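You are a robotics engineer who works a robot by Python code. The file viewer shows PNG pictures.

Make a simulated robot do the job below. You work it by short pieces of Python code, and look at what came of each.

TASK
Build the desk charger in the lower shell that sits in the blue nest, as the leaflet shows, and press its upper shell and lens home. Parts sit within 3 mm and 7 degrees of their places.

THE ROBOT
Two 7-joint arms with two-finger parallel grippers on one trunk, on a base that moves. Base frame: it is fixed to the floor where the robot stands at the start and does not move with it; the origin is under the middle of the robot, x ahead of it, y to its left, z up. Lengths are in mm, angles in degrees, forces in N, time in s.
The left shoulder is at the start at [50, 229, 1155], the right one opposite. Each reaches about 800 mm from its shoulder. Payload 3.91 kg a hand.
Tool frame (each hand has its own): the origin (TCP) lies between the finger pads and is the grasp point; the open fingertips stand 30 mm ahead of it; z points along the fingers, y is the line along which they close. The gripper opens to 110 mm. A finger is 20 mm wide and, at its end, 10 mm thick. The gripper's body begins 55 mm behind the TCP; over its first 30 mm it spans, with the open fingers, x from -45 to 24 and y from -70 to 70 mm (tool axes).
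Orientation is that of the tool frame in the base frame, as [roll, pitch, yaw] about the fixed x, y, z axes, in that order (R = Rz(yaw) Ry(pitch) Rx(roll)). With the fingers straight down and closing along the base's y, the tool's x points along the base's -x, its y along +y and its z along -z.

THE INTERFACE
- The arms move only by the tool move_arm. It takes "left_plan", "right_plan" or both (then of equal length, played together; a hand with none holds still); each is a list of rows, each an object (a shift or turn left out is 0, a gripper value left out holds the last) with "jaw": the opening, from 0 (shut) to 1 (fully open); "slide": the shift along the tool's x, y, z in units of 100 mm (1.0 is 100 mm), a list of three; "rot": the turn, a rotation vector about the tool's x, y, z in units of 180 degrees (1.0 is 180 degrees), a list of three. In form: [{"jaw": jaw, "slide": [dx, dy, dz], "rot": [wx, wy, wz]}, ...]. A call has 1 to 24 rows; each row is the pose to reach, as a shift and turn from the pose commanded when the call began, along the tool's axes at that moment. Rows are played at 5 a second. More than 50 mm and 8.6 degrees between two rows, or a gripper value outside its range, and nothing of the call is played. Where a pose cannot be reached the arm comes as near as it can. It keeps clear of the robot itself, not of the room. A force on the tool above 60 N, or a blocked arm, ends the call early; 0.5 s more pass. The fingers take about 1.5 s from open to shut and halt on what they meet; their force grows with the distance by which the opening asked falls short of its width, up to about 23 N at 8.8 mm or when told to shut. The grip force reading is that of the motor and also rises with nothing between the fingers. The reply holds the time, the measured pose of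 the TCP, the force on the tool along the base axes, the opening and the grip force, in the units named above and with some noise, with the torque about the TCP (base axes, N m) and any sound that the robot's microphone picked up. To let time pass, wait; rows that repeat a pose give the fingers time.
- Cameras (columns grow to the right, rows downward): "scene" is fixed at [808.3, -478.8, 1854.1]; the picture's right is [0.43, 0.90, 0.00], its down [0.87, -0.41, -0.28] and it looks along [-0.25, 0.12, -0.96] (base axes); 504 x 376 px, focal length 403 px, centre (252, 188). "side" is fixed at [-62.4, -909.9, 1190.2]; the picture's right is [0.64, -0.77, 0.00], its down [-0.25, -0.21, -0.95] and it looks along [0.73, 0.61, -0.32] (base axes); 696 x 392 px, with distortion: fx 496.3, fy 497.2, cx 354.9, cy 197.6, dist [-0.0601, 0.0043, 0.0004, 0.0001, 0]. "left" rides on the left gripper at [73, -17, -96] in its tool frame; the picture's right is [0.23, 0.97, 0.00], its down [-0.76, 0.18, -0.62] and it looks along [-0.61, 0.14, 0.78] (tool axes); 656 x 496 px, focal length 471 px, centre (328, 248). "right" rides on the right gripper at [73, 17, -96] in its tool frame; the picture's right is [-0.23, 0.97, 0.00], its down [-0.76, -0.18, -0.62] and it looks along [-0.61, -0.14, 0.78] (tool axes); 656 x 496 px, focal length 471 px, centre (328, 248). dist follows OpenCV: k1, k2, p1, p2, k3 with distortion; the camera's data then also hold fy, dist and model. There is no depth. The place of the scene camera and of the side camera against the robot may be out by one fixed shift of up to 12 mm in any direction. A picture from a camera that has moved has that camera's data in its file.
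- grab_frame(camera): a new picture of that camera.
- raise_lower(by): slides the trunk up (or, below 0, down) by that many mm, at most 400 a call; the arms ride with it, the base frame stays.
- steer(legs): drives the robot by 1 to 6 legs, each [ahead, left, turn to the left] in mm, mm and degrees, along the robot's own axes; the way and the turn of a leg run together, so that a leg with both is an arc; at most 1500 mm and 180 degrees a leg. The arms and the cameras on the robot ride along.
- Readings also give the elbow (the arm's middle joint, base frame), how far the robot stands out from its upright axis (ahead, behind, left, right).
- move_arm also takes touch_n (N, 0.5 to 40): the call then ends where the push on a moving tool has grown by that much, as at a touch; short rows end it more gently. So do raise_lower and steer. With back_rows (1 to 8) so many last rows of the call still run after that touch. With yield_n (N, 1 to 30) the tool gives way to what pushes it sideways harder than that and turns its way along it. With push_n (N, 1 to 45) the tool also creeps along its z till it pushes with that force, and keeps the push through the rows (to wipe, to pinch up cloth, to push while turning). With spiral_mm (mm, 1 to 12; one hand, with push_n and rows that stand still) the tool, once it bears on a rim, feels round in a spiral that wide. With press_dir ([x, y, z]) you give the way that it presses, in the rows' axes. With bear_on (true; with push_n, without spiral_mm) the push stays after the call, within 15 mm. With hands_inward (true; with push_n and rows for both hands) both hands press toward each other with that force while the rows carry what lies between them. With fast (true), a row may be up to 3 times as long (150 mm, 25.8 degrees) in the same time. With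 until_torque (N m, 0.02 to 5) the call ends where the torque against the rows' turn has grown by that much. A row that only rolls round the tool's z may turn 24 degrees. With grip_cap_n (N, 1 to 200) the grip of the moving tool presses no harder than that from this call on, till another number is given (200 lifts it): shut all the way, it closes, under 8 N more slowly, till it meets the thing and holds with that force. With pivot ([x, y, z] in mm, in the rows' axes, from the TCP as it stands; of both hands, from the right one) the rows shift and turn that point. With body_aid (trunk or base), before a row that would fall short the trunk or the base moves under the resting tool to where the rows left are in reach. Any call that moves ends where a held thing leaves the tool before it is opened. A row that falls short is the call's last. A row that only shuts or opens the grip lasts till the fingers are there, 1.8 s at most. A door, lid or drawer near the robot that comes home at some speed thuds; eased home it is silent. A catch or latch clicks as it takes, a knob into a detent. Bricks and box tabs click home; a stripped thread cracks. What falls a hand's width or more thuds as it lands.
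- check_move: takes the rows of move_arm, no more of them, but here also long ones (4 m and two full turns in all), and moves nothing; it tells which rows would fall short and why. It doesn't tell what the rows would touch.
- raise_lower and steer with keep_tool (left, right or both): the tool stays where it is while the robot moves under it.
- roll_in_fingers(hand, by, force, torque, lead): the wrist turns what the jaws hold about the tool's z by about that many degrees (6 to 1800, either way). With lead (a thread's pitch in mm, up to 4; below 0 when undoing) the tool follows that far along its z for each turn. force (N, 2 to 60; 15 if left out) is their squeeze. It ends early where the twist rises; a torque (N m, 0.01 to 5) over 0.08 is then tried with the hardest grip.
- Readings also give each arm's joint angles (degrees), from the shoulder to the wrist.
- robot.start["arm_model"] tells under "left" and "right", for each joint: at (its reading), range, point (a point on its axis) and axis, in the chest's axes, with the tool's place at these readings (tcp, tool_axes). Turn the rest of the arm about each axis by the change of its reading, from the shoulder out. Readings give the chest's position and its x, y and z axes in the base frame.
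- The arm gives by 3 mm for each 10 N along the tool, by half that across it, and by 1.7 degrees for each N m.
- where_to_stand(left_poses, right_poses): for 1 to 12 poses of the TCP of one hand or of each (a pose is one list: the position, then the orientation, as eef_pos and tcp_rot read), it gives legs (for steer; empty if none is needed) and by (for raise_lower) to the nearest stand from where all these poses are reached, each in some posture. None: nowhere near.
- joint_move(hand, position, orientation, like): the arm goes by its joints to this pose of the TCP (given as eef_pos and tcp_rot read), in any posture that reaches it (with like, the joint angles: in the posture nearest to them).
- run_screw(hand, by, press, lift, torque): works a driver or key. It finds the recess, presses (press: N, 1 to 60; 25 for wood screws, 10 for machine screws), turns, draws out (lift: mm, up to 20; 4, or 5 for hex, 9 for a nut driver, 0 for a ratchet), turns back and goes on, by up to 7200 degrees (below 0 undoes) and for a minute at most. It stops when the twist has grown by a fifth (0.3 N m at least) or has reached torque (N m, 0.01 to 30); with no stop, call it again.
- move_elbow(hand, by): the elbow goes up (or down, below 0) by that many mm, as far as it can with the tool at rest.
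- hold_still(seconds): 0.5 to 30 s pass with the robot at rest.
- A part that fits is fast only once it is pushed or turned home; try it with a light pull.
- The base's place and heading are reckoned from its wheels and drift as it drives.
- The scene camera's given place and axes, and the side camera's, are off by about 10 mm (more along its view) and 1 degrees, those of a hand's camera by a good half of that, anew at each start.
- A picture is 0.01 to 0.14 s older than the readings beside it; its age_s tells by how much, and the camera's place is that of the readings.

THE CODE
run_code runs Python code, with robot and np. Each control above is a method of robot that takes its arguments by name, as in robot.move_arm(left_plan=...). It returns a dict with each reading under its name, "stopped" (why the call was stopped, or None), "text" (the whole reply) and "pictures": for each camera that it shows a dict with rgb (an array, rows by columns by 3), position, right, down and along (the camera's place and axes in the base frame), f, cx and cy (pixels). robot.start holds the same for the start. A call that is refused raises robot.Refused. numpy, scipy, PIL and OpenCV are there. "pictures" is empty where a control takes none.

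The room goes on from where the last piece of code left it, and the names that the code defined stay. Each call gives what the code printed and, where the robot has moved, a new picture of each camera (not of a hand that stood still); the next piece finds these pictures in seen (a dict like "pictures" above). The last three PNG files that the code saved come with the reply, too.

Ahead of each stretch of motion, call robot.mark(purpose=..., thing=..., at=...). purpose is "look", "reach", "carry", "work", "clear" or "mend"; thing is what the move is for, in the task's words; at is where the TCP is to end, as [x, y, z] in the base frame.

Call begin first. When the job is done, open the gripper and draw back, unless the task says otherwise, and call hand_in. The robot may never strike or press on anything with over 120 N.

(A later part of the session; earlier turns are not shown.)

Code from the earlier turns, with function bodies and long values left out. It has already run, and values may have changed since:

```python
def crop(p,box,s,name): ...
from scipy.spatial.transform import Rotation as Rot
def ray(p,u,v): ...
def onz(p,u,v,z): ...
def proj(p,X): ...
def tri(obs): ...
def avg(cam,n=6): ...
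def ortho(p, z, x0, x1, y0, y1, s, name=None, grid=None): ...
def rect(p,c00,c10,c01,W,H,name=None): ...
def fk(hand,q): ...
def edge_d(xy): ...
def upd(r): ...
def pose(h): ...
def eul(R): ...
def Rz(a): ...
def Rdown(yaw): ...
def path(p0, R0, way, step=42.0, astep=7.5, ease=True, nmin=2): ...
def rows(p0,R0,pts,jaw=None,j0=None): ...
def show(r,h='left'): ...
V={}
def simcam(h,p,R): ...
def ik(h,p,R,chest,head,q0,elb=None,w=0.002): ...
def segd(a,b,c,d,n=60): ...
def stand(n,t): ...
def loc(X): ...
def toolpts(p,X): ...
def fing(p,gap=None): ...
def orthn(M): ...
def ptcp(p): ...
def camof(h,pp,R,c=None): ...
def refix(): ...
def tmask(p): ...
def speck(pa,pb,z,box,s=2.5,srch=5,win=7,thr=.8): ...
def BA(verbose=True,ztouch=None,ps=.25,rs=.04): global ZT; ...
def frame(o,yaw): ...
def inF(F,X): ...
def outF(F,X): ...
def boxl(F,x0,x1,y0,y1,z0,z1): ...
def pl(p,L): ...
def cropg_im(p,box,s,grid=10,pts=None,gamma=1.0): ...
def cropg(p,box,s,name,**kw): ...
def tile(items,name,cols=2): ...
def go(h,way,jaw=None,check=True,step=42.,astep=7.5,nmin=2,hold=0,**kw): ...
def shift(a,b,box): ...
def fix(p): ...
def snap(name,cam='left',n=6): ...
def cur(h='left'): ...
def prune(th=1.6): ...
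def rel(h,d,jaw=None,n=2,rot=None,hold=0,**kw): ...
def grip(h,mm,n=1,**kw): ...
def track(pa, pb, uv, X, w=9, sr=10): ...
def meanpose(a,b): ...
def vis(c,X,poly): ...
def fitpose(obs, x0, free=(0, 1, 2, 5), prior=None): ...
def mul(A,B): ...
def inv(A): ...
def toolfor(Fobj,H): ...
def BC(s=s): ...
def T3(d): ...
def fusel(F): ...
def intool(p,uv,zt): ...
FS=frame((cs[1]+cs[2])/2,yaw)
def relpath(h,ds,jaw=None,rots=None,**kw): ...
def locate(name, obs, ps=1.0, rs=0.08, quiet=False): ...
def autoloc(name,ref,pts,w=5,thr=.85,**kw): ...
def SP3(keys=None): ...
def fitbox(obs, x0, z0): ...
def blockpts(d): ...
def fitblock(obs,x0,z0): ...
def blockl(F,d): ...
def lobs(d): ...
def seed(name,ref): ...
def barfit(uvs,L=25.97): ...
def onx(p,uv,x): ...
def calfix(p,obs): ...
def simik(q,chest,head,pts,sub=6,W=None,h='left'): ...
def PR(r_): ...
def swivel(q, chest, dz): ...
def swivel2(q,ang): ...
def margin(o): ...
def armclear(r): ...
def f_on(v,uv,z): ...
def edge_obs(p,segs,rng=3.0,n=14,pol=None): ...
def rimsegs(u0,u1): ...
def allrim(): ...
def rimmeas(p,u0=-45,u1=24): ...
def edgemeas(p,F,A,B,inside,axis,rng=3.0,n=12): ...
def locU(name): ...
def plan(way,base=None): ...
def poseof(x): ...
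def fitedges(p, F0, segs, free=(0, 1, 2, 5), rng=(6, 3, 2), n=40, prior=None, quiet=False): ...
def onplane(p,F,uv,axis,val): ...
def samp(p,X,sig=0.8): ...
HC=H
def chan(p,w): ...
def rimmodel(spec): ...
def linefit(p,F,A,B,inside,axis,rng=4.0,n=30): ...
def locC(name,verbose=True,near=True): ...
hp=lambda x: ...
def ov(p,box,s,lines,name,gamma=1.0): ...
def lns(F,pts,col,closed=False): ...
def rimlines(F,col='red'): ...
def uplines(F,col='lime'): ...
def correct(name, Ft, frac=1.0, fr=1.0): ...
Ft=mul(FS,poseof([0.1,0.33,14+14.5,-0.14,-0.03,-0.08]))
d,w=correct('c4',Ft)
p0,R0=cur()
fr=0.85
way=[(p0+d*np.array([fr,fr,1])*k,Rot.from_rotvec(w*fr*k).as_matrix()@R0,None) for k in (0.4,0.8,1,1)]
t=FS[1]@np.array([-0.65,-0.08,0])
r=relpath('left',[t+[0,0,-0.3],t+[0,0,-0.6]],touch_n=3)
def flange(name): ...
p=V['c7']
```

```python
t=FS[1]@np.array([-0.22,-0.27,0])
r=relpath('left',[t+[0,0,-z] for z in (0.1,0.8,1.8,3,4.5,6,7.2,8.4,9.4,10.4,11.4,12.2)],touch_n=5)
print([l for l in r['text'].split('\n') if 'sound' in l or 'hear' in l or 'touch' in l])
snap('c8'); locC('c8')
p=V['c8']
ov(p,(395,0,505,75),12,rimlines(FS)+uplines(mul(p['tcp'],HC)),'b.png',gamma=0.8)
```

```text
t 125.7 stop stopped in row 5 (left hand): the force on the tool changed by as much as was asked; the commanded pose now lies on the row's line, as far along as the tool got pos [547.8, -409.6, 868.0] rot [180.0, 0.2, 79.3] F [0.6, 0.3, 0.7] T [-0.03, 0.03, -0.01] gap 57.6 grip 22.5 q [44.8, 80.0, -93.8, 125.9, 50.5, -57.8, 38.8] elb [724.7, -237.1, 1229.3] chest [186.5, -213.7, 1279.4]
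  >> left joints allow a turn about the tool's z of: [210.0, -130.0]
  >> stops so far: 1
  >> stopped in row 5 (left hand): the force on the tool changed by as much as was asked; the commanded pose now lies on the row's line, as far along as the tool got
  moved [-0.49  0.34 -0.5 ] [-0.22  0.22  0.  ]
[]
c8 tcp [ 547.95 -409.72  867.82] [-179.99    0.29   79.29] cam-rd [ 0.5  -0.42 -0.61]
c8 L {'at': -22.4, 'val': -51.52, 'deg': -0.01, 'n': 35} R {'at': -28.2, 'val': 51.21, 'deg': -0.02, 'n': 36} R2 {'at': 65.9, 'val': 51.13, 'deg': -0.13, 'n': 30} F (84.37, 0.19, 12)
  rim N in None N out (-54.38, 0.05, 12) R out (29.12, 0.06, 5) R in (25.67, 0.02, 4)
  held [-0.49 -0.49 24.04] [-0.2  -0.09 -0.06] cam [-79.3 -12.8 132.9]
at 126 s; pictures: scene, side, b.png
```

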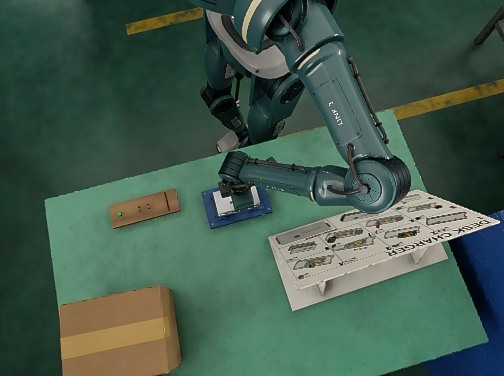

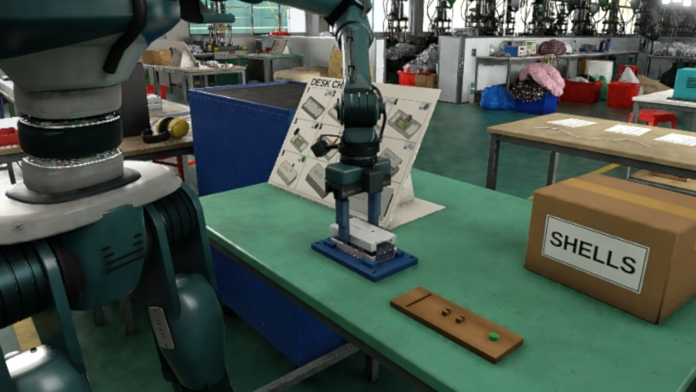

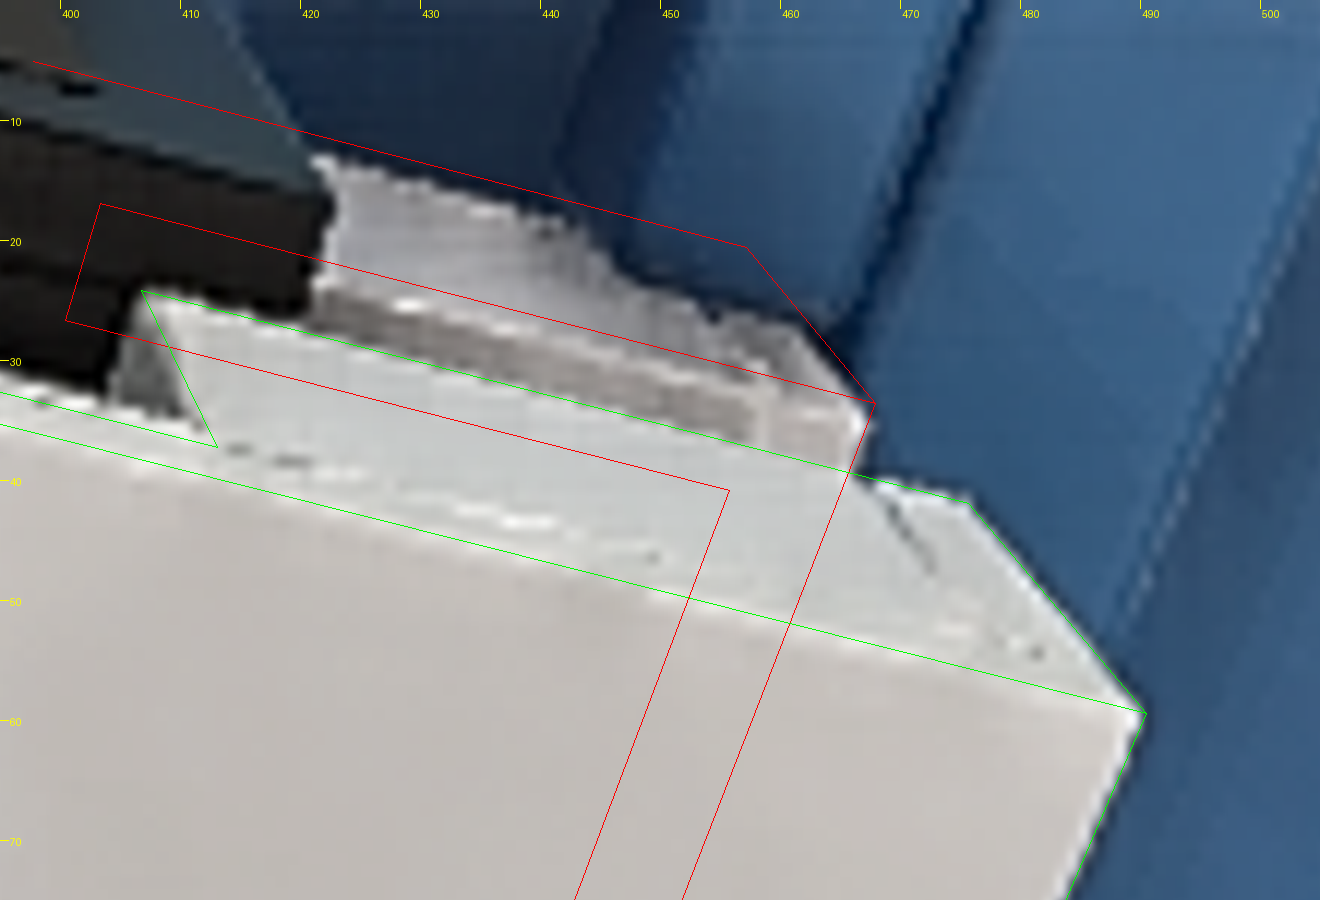

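```python
robot.mark(purpose='carry',thing='upper shell',at=(cur()[0]-[0,0,10]).tolist())
t=FS[1]@np.array([0.6,0.2,0])
r=relpath('left',[t*0.3+[0,0,0.5],t+[0,0,0.5],t+[0,0,0.3]])
snap('c9'); locC('c9')
p=V['c9']
ov(p,(395,0,505,75),12,rimlines(FS)+uplines(mul(p['tcp'],HC)),'b.png',gamma=0.6)
```

```text
t 126.3 stop None pos [549.1, -409.4, 868.1] rot [180.0, 0.2, 79.3] F [-0.3, 0.7, 0.2] T [-0.02, 0.05, 0.01] gap 57.6 grip 22.7 q [44.9, 80.0, -93.7, 125.8, 50.8, -57.8, 38.5] elb [727.8, -234.3, 1229.2] chest [186.5, -213.7, 1279.4]
  >> left joints allow a turn about the tool's z of: [210.0, -130.0]
  >> stops so far: 1
  moved [1.24 0.13 0.42] [ 0.05 -0.02  0.  ]
c9 tcp [ 549.18 -409.59  868.24] [179.99   0.24  79.3 ] cam-rd [ 0.28 -0.64  0.46]
c9 L {'at': -22.5, 'val': -51.1, 'deg': -0.01, 'n': 35} R {'at': -29.5, 'val': 51.84, 'deg': -0.03, 'n': 36} R2 {'at': 66.1, 'val': 51.75, 'deg': -0.04, 'n': 30} F (84.02, 0.2, 12)
  rim N in (-51.55, 0.09, 5) N out (-55.01, 0.04, 10) R out None R in None
  held [-0.86  0.71 24.45] [-0.18 -0.04 -0.06] cam [-79.6 -11.6 133.4]
at 126 s; pictures: scene, side, b.png
```

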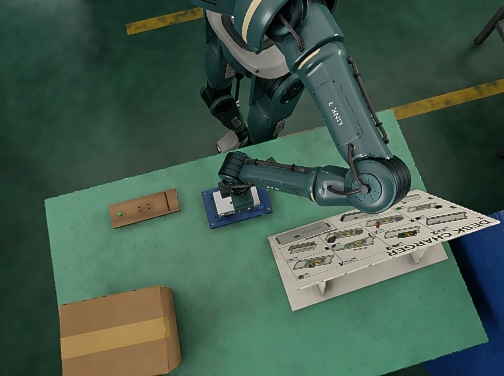

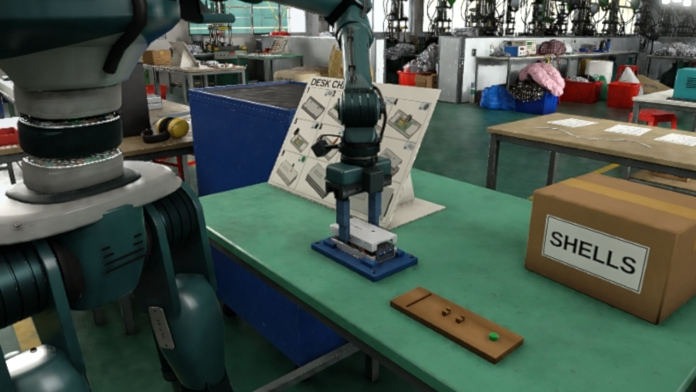

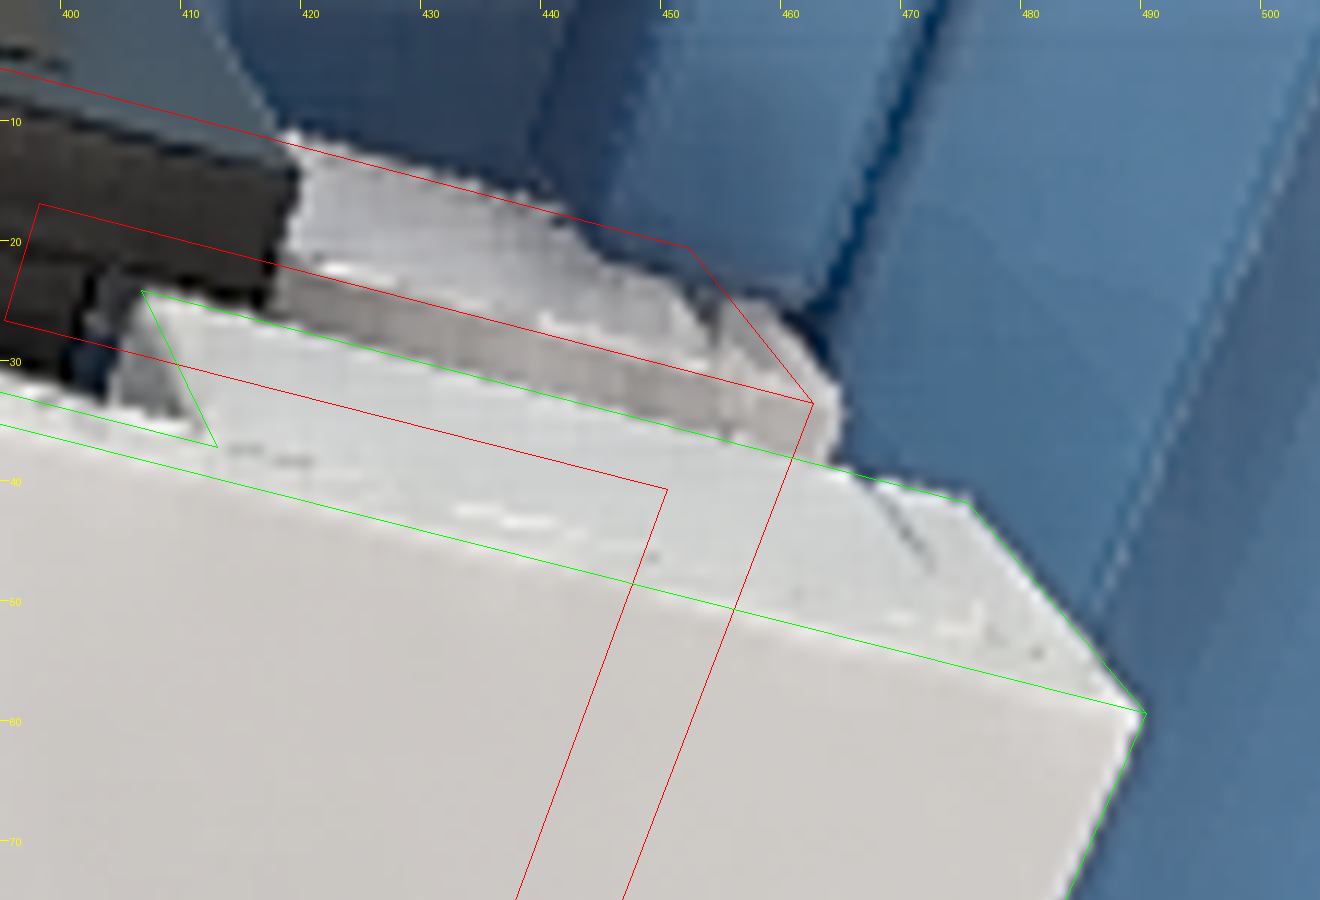

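```python
t=FS[1]@np.array([0.42,0.0,0])
r=relpath('left',[t*0.7+[0,0,-0.1]]+[t+[0,0,-z] for z in (0.5,1.2,2.1,3.2,4.5,6,7.2,8.4,9.4,10.4,11.4,12.2)],touch_n=4)
snap('c10'); locC('c10')
p=V['c10']
ov(p,(395,0,505,75),12,rimlines(FS)+uplines(mul(p['tcp'],HC)),'b.png',gamma=0.6)
```

```text
t 127.9 stop stopped in row 5 (left hand): the force on the tool changed by as much as was asked; the commanded pose now lies on the row's line, as far along as the tool got pos [548.4, -411.0, 868.2] rot [179.9, 0.1, 79.3] F [-0.4, -0.1, -0.4] T [0.03, -0.01, -0.03] gap 57.6 grip 23.1 q [44.9, 79.8, -93.6, 125.6, 50.9, -58.0, 38.6] elb [724.1, -237.8, 1225.9] chest [186.5, -213.7, 1279.4]
  >> left joints allow a turn about the tool's z of: [210.0, -130.0]
  >> stops so far: 1
  >> stopped in row 5 (left hand): the force on the tool changed by as much as was asked; the commanded pose now lies on the row's line, as far along as the tool got
  moved [-0.37 -1.76 -0.31] [ 0.06 -0.07 -0.01]
c10 tcp [ 548.82 -411.35  867.93] [179.93   0.17  79.29] cam-rd [ 1.39 -1.18 -0.89]
c10 L {'at': -22.0, 'val': -51.13, 'deg': -0.04, 'n': 34} R {'at': -28.1, 'val': 51.79, 'deg': -0.07, 'n': 37} R2 {'at': 66.1, 'val': 51.66, 'deg': -0.12, 'n': 30} F (84.55, 0.2, 12)
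  rim N in (-52.67, 0.46, 7) N out (-54.39, 0.02, 12) R out (29.82, 0.05, 7) R in (25.39, 0.0, 3)
  held [ 0.92  0.69 24.13] [-0.12  0.03 -0.07] cam [-77.7 -11.7 133.1]
at 128 s; pictures: scene, side, b.png
```

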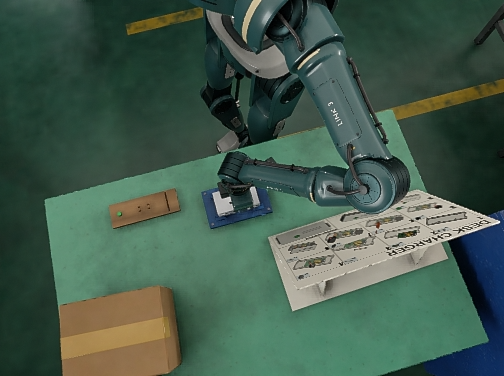

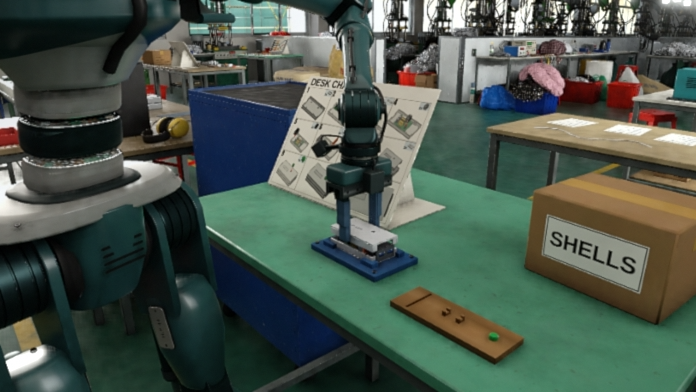

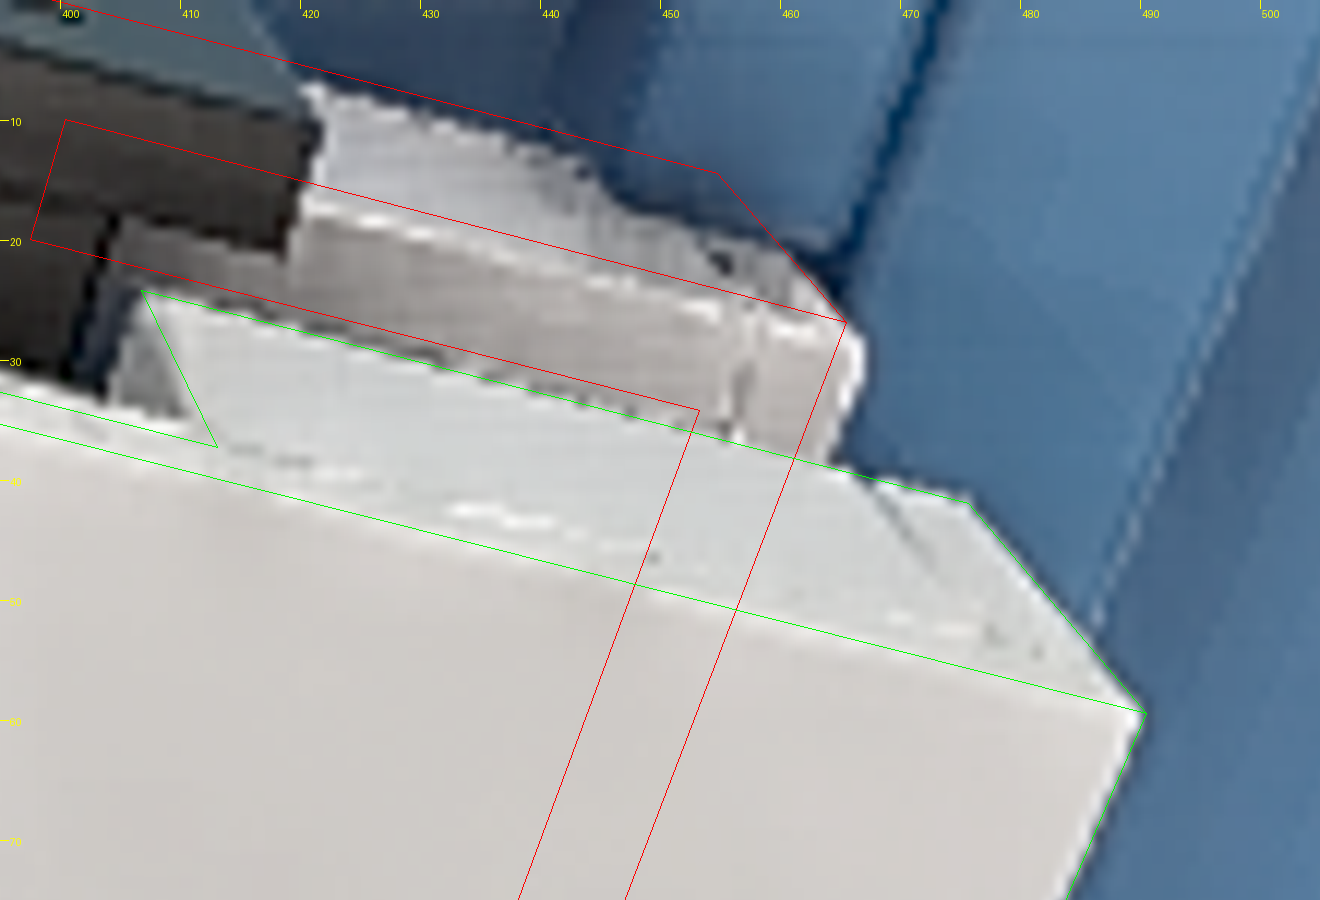

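```python
robot.mark(purpose='work',thing='upper shell',at=(cur()[0]-[0,0,10]).tolist())
t=FS[1]@np.array([-0.85,-0.5,0])
r=relpath('left',[t*k for k in (0,0.15,0.3,0.45,0.6,0.75,0.9,1,1,1)],push_n=4)
print(r['text'][-400:])
snap('c11'); locC('c11')
p=V['c11']
ov(p,(395,0,505,75),12,rimlines(FS)+uplines(mul(p['tcp'],HC)),'b.png',gamma=0.6)
```

```text
t 130.0 stop None pos [548.2, -409.6, 867.2] rot [179.9, -0.1, 79.2] F [0.1, -0.5, 3.8] T [0.13, -0.06, -0.03] gap 57.6 grip 23.0 q [44.8, 79.7, -93.6, 125.7, 50.8, -58.2, 38.6] elb [726.6, -236.0, 1224.5] chest [186.4, -213.7, 1279.4]
  >> left joints allow a turn about the tool's z of: [210.0, -130.0]
  >> stops so far: 1
  moved [-0.43  1.35 -0.93] [ 0.2  -0.07 -0.07]
4.1, -65.2, 87.3, -151.8]
right_elbow: [-305.6, -376.6, 1407.6]
left joints allow a turn about the tool's z of: [210.0, -130.0]
trunk travel left (down, up): [-501.0, 2.0]
robot x, y, heading: [182.6, -209.5, -81.6]
stands out: [404.0, 295.0, 593.0, 582.0]
chest position: [186.4, -213.7, 1279.4]
chest axes: [[0.1481, -0.989, 0.0001], [0.989, 0.1481, 0.0002], [-0.0002, 0.0001, 1.0]]
stops so far: 1
c11 tcp [ 548.39 -410.    867.  ] [179.9   -0.04  79.22] cam-rd [ 0.63 -1.35 -0.65]
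c11 L {'at': -23.0, 'val': -51.13, 'deg': -0.01, 'n': 36} R {'at': -28.9, 'val': 51.39, 'deg': -0.08, 'n': 36} R2 {'at': 65.9, 'val': 51.23, 'deg': -0.1, 'n': 30} F (83.36, 0.19, 12)
  rim N in (-51.4, 0.01, 5) N out (-54.99, 0.05, 11) R out (29.47, 0.08, 4) R in (26.56, 0.24, 6)
  held [-0.4   0.02 23.17] [-0.09  0.24 -0.14] cam [-78.6 -12.4 132.5]
at 130 s; pictures: scene, side, b.png
```

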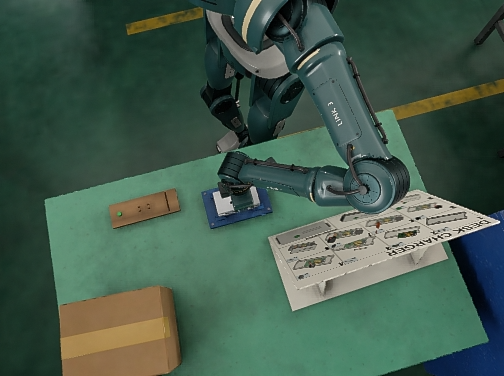

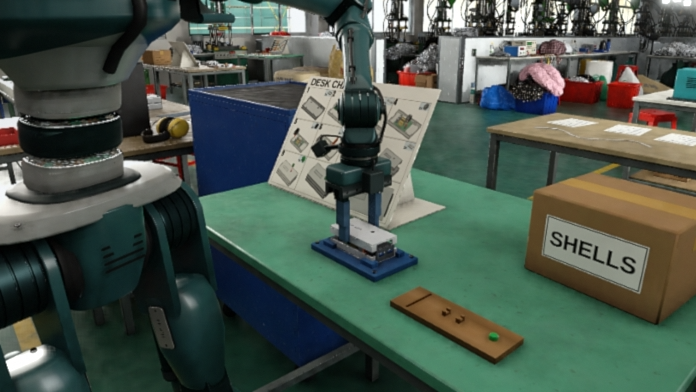

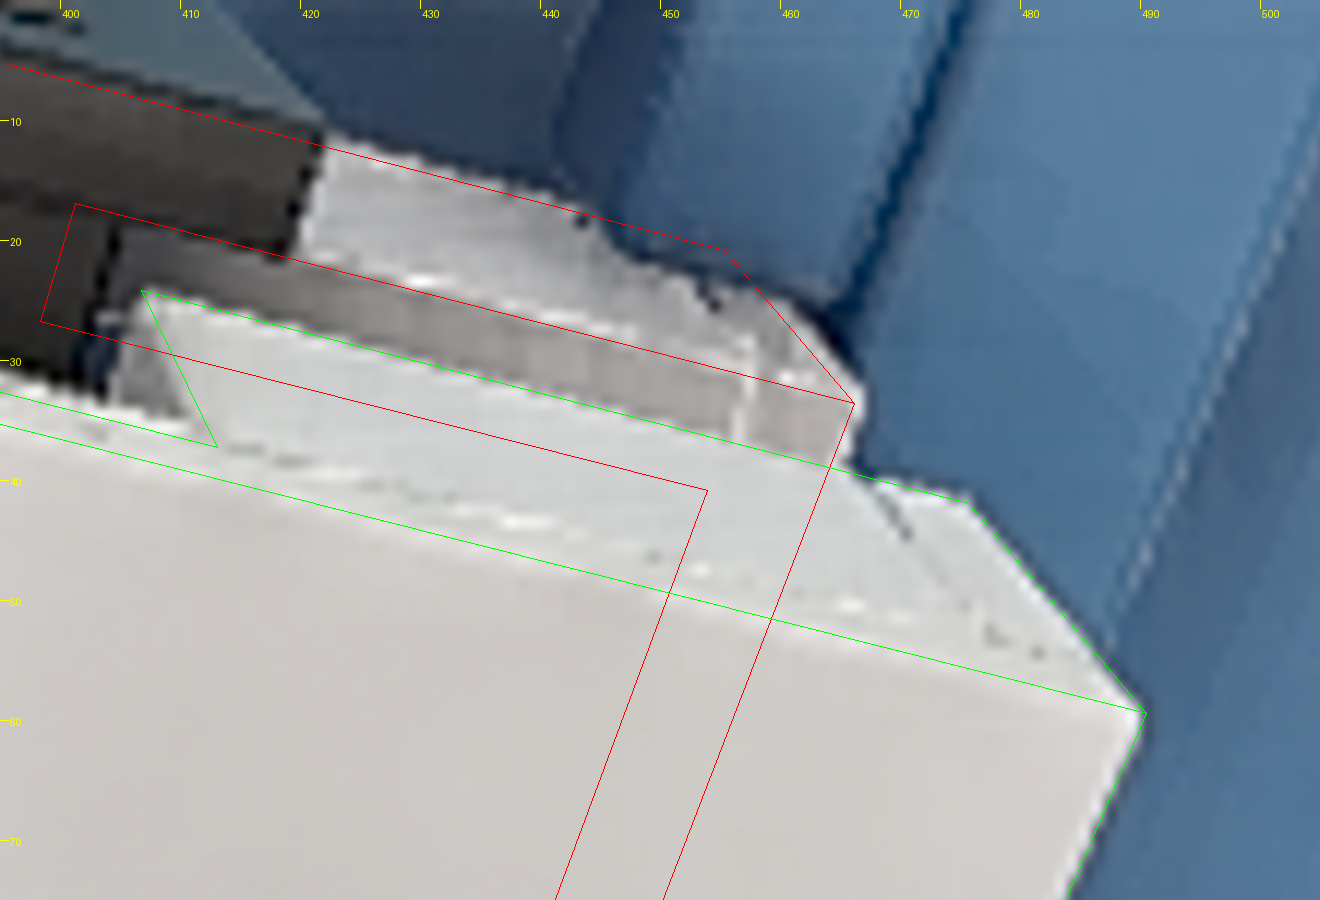

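```python
t=FS[1]@np.array([-0.8,0.1,0])
r=relpath('left',[t*k for k in (0.25,0.5,0.75,1,1,1)],push_n=3)
snap('c12'); locC('c12')
p=V['c12']
ov(p,(395,0,505,75),12,rimlines(FS)+uplines(mul(p['tcp'],HC)),'b.png',gamma=0.6)
```

```text
t 131.4 stop None pos [548.3, -409.1, 867.3] rot [179.9, 0.0, 79.3] F [0.5, -1.4, 2.7] T [0.12, -0.02, 0.01] gap 57.6 grip 22.9 q [44.7, 79.8, -93.6, 125.7, 50.7, -58.0, 38.6] elb [726.4, -233.0, 1227.7] chest [186.3, -213.8, 1279.4]
  >> left joints allow a turn about the tool's z of: [210.0, -130.0]
  >> stops so far: 1
  moved [-0.13  0.44  0.47] [-0.14  0.03  0.06]
c12 tcp [ 548.26 -409.56  867.47] [179.9    0.1   79.27] cam-rd [-0.13 -1.54  0.58]
c12 L {'at': -22.9, 'val': -51.41, 'deg': 0.03, 'n': 36} R {'at': -28.9, 'val': 51.39, 'deg': -0.02, 'n': 36} R2 {'at': 66.0, 'val': 51.32, 'deg': -0.03, 'n': 30} F (83.95, 0.19, 12)
  rim N in (-51.56, 0.03, 4) N out (-54.98, 0.03, 11) R out (29.84, 0.51, 4) R in None
  held [-0.76 -0.18 23.67] [-0.09  0.1  -0.08] cam [-79.2 -12.6 132.8]
at 131 s; pictures: scene, side, b.png
```

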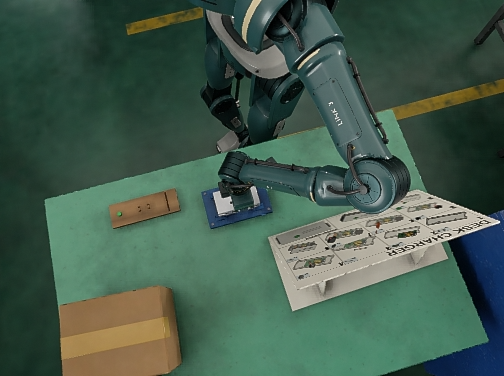

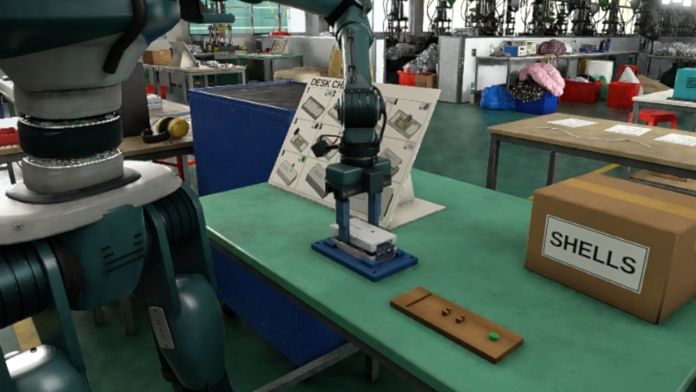

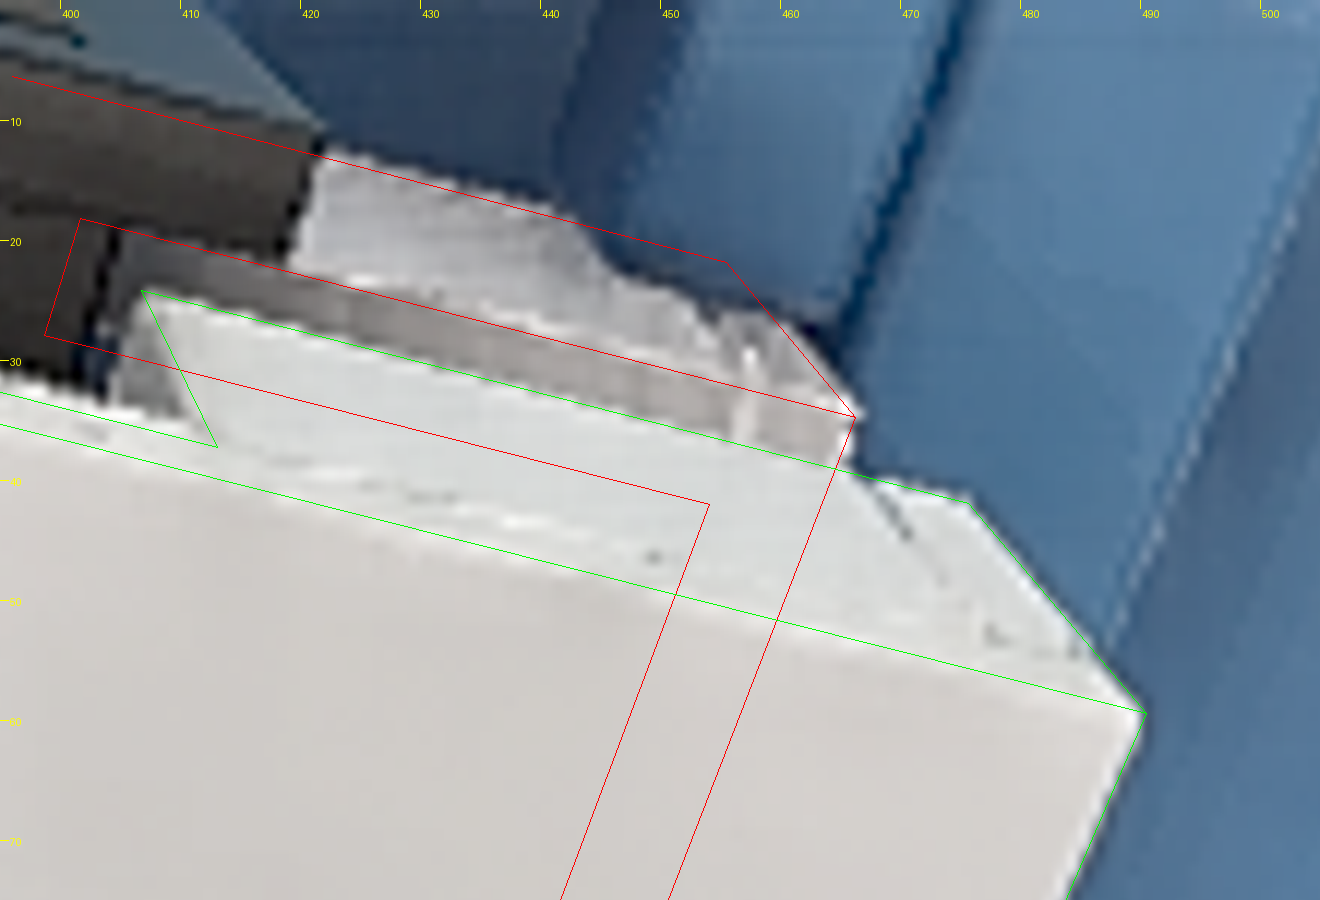

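```python
robot.mark(purpose='mend',thing='upper shell',at=(cur()[0]+[0,0,0.6]).tolist())
t=FS[1]@np.array([0.15,0.0,0])
r=relpath('left',[t+[0,0,1.0],t+[0,0,1.5],t+[0,0,1.5]])
snap('c13'); locC('c13')
p=V['c13']
ov(p,(395,0,505,75),12,rimlines(FS)+uplines(mul(p['tcp'],HC)),'b.png',gamma=0.6)
```

```text
t 132.1 stop None pos [549.1, -409.2, 868.6] rot [180.0, 0.2, 79.3] F [0.5, 0.0, -0.4] T [0.01, -0.02, -0.01] gap 57.6 grip 22.9 q [44.7, 80.0, -93.5, 126.0, 50.6, -58.0, 38.7] elb [725.0, -236.3, 1228.6] chest [186.5, -213.8, 1279.4]
  >> left joints allow a turn about the tool's z of: [210.0, -130.0]
  >> stops so far: 1
  moved [0.79 0.28 0.85] [-0.13  0.1  -0.01]
c13 tcp [ 549.05 -409.29  868.33] [179.98   0.25  79.27] cam-rd [-0.17 -0.29 -0.91]
c13 L {'at': -23.1, 'val': -50.59, 'deg': -0.03, 'n': 36} R {'at': -29.5, 'val': 52.15, 'deg': -0.04, 'n': 36} R2 {'at': 66.2, 'val': 52.07, 'deg': -0.16, 'n': 30} F (84.03, 0.13, 12)
  rim N in (-51.96, 0.22, 4) N out (-55.06, 0.04, 10) R out None R in (27.03, 0.06, 4)
  held [-1.13  0.52 24.54] [-0.17 -0.05 -0.09] cam [-79.9 -11.8 133.4]
at 132 s; pictures: scene, side, b.png
```

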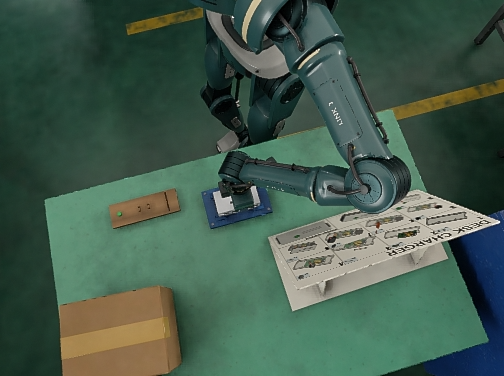

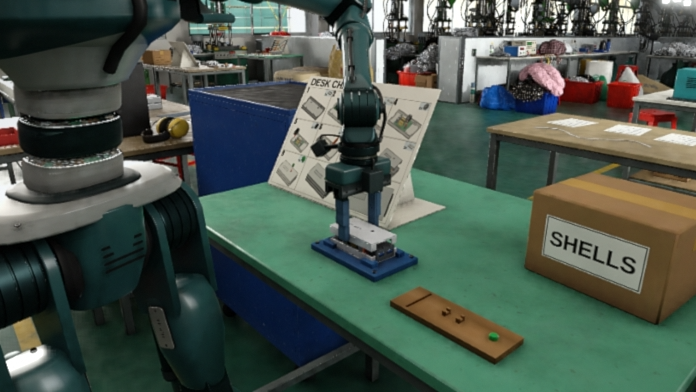

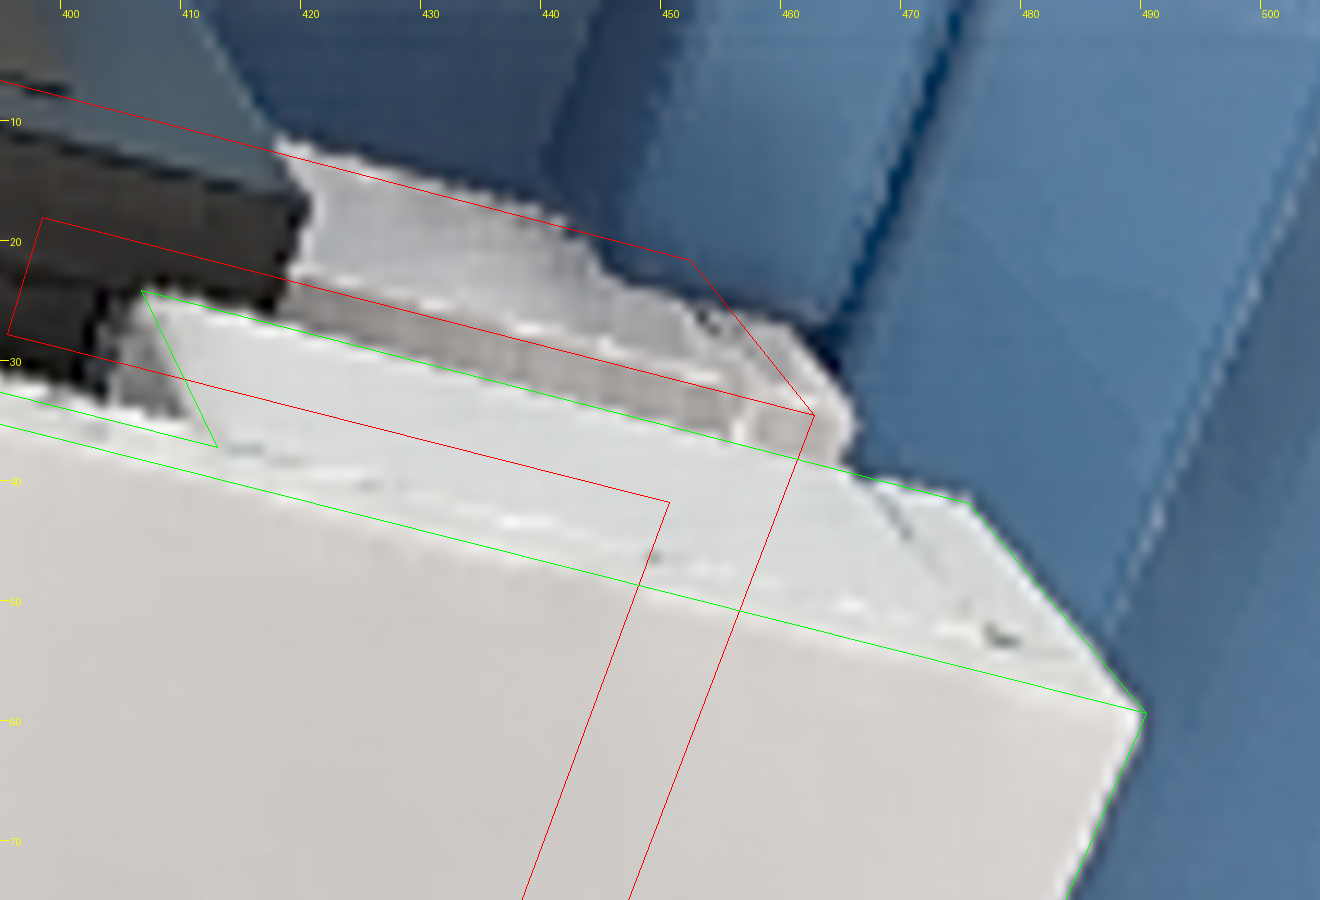

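```python
t=FS[1]@np.array([0.7,0.05,0])
r=relpath('left',[t*0.5,t+[0,0,-0.1],t+[0,0,-0.3]])
snap('c14'); locC('c14')
p=V['c14']
ov(p,(395,0,505,75),12,rimlines(FS)+uplines(mul(p['tcp'],HC)),'b.png',gamma=0.6)
```

```text
t 132.8 stop None pos [549.2, -409.2, 868.7] rot [180.0, 0.2, 79.3] F [-1.0, 0.0, -0.9] T [0.03, 0.0, -0.03] gap 57.6 grip 22.6 q [44.7, 80.0, -93.5, 126.0, 50.6, -58.0, 38.7] elb [725.0, -236.3, 1228.6] chest [186.6, -213.8, 1279.4]
  >> left joints allow a turn about the tool's z of: [210.0, -130.0]
  >> stops so far: 1
  moved [ 0.11 -0.03  0.1 ] [ 0.   -0.    0.01]
c14 tcp [ 549.16 -409.32  868.43] [179.98   0.25  79.27] cam-rd [-0.15 -0.38 -0.91]
c14 L {'at': -23.1, 'val': -50.6, 'deg': -0.03, 'n': 36} R {'at': -29.5, 'val': 52.16, 'deg': -0.06, 'n': 36} R2 {'at': 66.2, 'val': 52.07, 'deg': -0.17, 'n': 30} F (84.02, 0.14, 12)
  rim N in (-51.93, 0.25, 4) N out (-55.09, 0.04, 10) R out None R in None
  held [-1.12  0.63 24.64] [-0.17 -0.05 -0.08] cam [-79.9 -11.7 133.5]
at 133 s; pictures: scene, side, b.png
```

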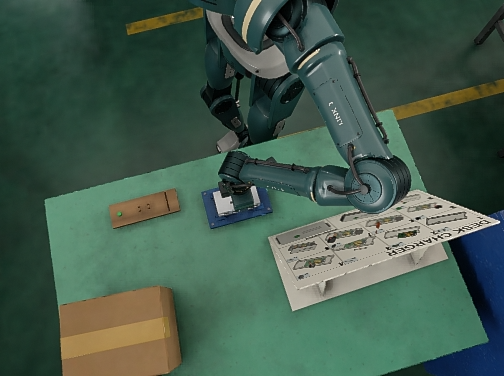

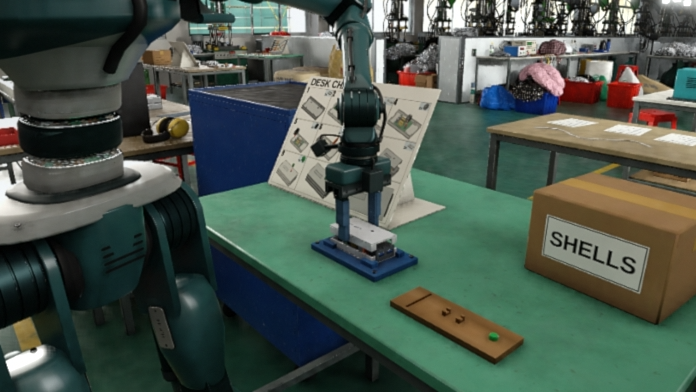

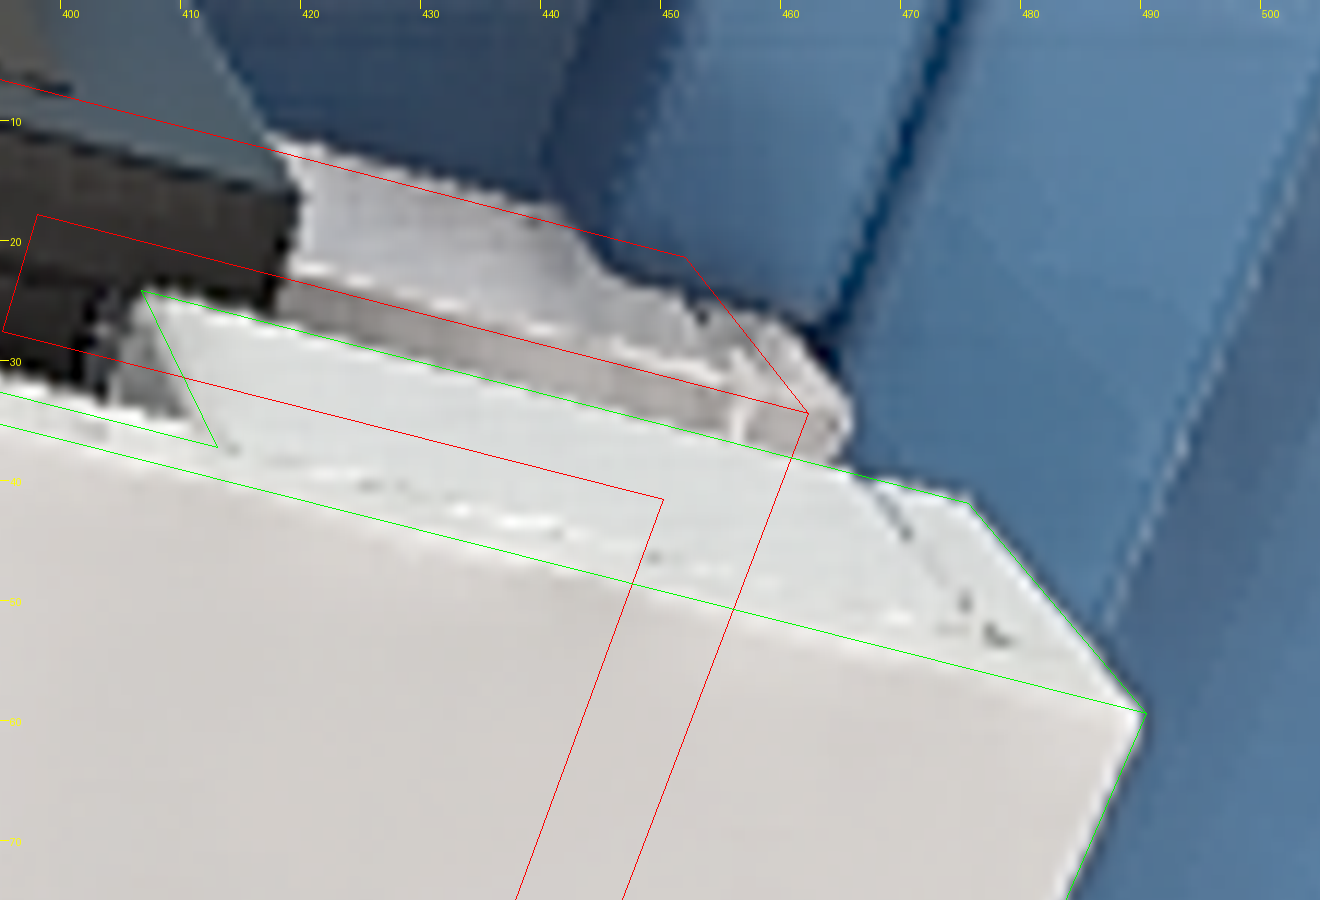

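```python
robot.mark(purpose='work',thing='upper shell',at=(cur()[0]-[0,0,10.5]).tolist())
r=upd(robot.move_arm(left_plan=[{}]*6,push_n=4)); show(r)
snap('c15'); locC('c15')
p=V['c15']
ov(p,(395,0,505,75),12,rimlines(FS)+uplines(mul(p['tcp'],HC)),'b.png',gamma=0.6)
```

```text
t 134.2 stop None pos [547.9, -409.2, 866.5] rot [180.0, 0.0, 79.3] F [0.8, 0.0, 2.9] T [0.2, -0.09, -0.01] gap 57.6 grip 22.5 q [44.6, 79.7, -93.5, 125.7, 50.8, -58.2, 38.6] elb [728.2, -234.8, 1225.7] chest [186.4, -213.7, 1279.4]
  >> left joints allow a turn about the tool's z of: [210.0, -130.0]
  >> stops so far: 1
c15 tcp [ 548.32 -409.3   866.34] [179.97  -0.02  79.27] cam-rd [ 1.4  -0.34 -0.53]
c15 L {'at': -23.0, 'val': -51.13, 'deg': -0.02, 'n': 36} R {'at': -29.0, 'val': 51.03, 'deg': 0.0, 'n': 35} R2 {'at': 65.8, 'val': 50.96, 'deg': -0.09, 'n': 30} F (83.12, 0.19, 12)
  rim N in (-51.64, 0.24, 3) N out (-55.1, 0.04, 11) R out (30.23, 0.12, 3) R in (25.77, 0.04, 3)
  held [-1.07 -0.19 22.51] [-0.16  0.22 -0.08] cam [-79.3 -12.5 131.8]
at 134 s; pictures: scene, side, b.png
```

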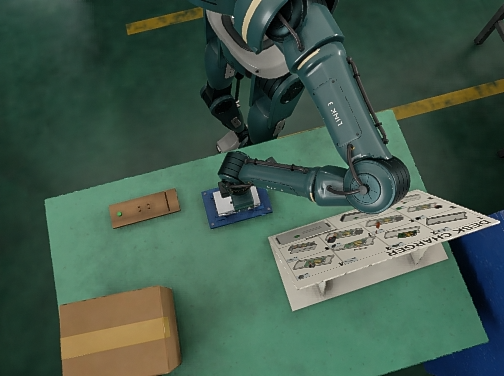

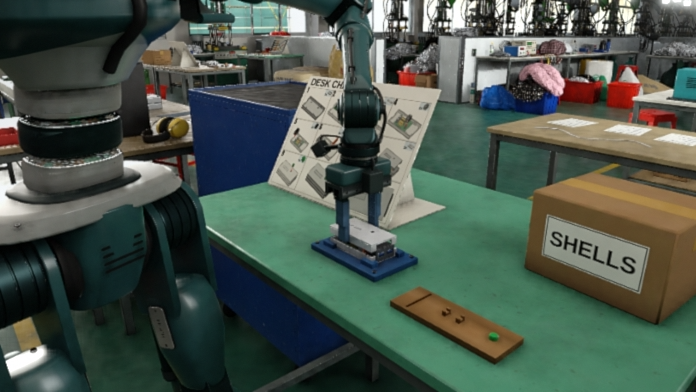

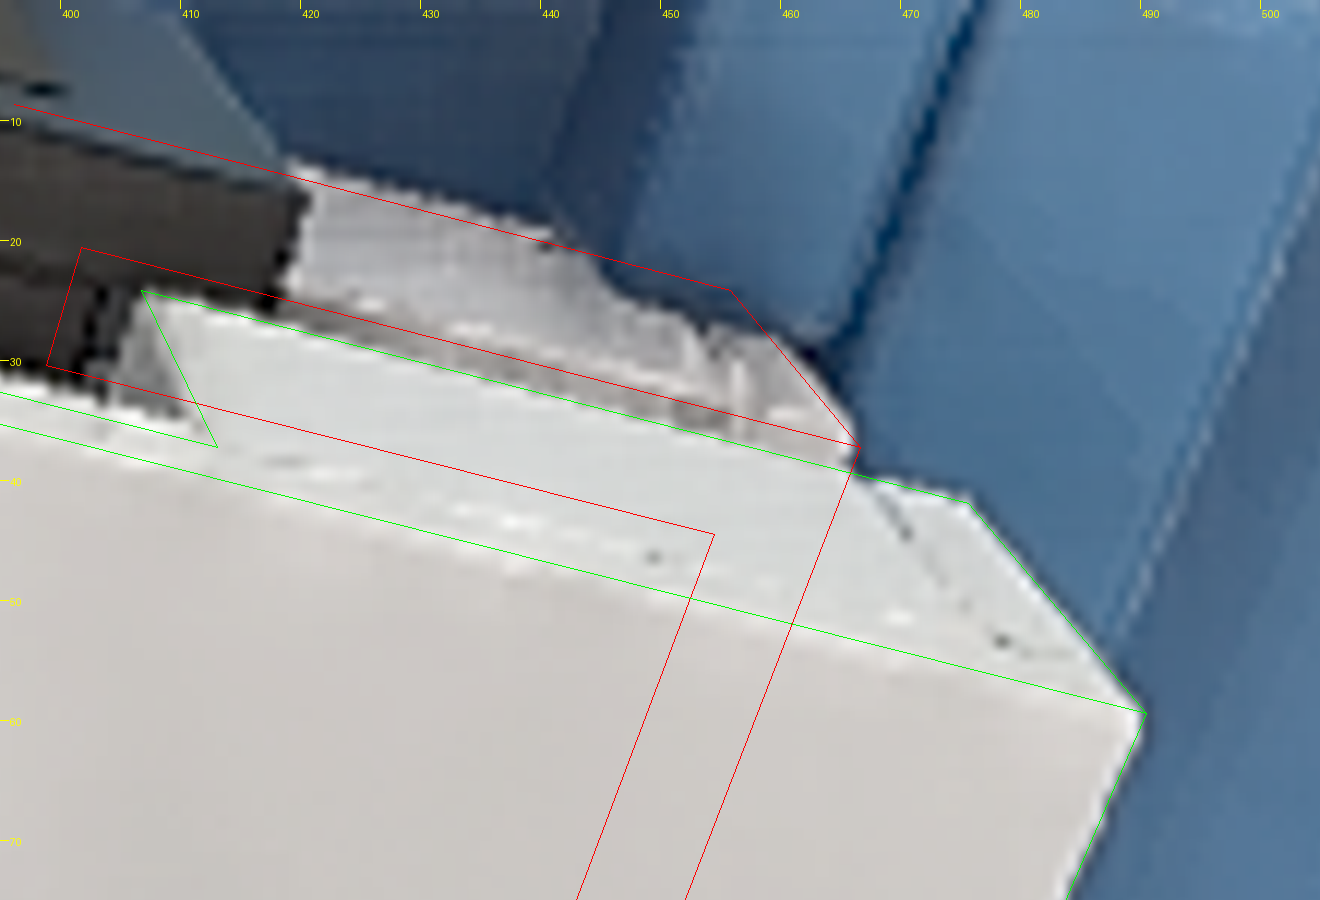

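```python
t=FS[1]@np.array([1.0,0.1,0])
r=relpath('left',[t*k for k in (0.2,0.4,0.6,0.8,1,1,1,1,1)],push_n=3.5)
snap('c16'); locC('c16')
p=V['c16']
ov(p,(395,0,505,75),12,rimlines(FS)+uplines(mul(p['tcp'],HC)),'b.png',gamma=0.6)
```

```text
t 136.2 stop None pos [548.3, -408.5, 867.2] rot [180.0, 0.0, 79.3] F [0.2, 0.2, 3.3] T [0.15, -0.05, 0.0] gap 57.6 grip 22.8 q [44.7, 79.6, -93.5, 125.7, 50.8, -58.3, 38.7] elb [728.2, -234.8, 1225.7] chest [186.4, -213.7, 1279.4]
  >> left joints allow a turn about the tool's z of: [210.0, -130.0]
  >> stops so far: 1
  moved [0.07 0.3  0.28] [-0.04 -0.07 -0.  ]
c16 tcp [ 548.4  -409.    866.62] [179.89   0.    79.27] cam-rd [ 0.32 -1.66 -1.93]
c16 L {'at': -23.6, 'val': -50.87, 'deg': -0.03, 'n': 37} R {'at': -28.9, 'val': 51.46, 'deg': 0.0, 'n': 35} R2 {'at': 66.0, 'val': 51.4, 'deg': -0.08, 'n': 30} F (82.53, 0.16, 12)
  rim N in (-51.38, 0.01, 7) N out (-55.89, 0.03, 12) R out None R in (25.98, 0.06, 3)
  held [-1.37 -0.15 22.8 ] [-0.08  0.2  -0.09] cam [-79.7 -12.6 132. ]
at 136 s; pictures: scene, side, b.png
```

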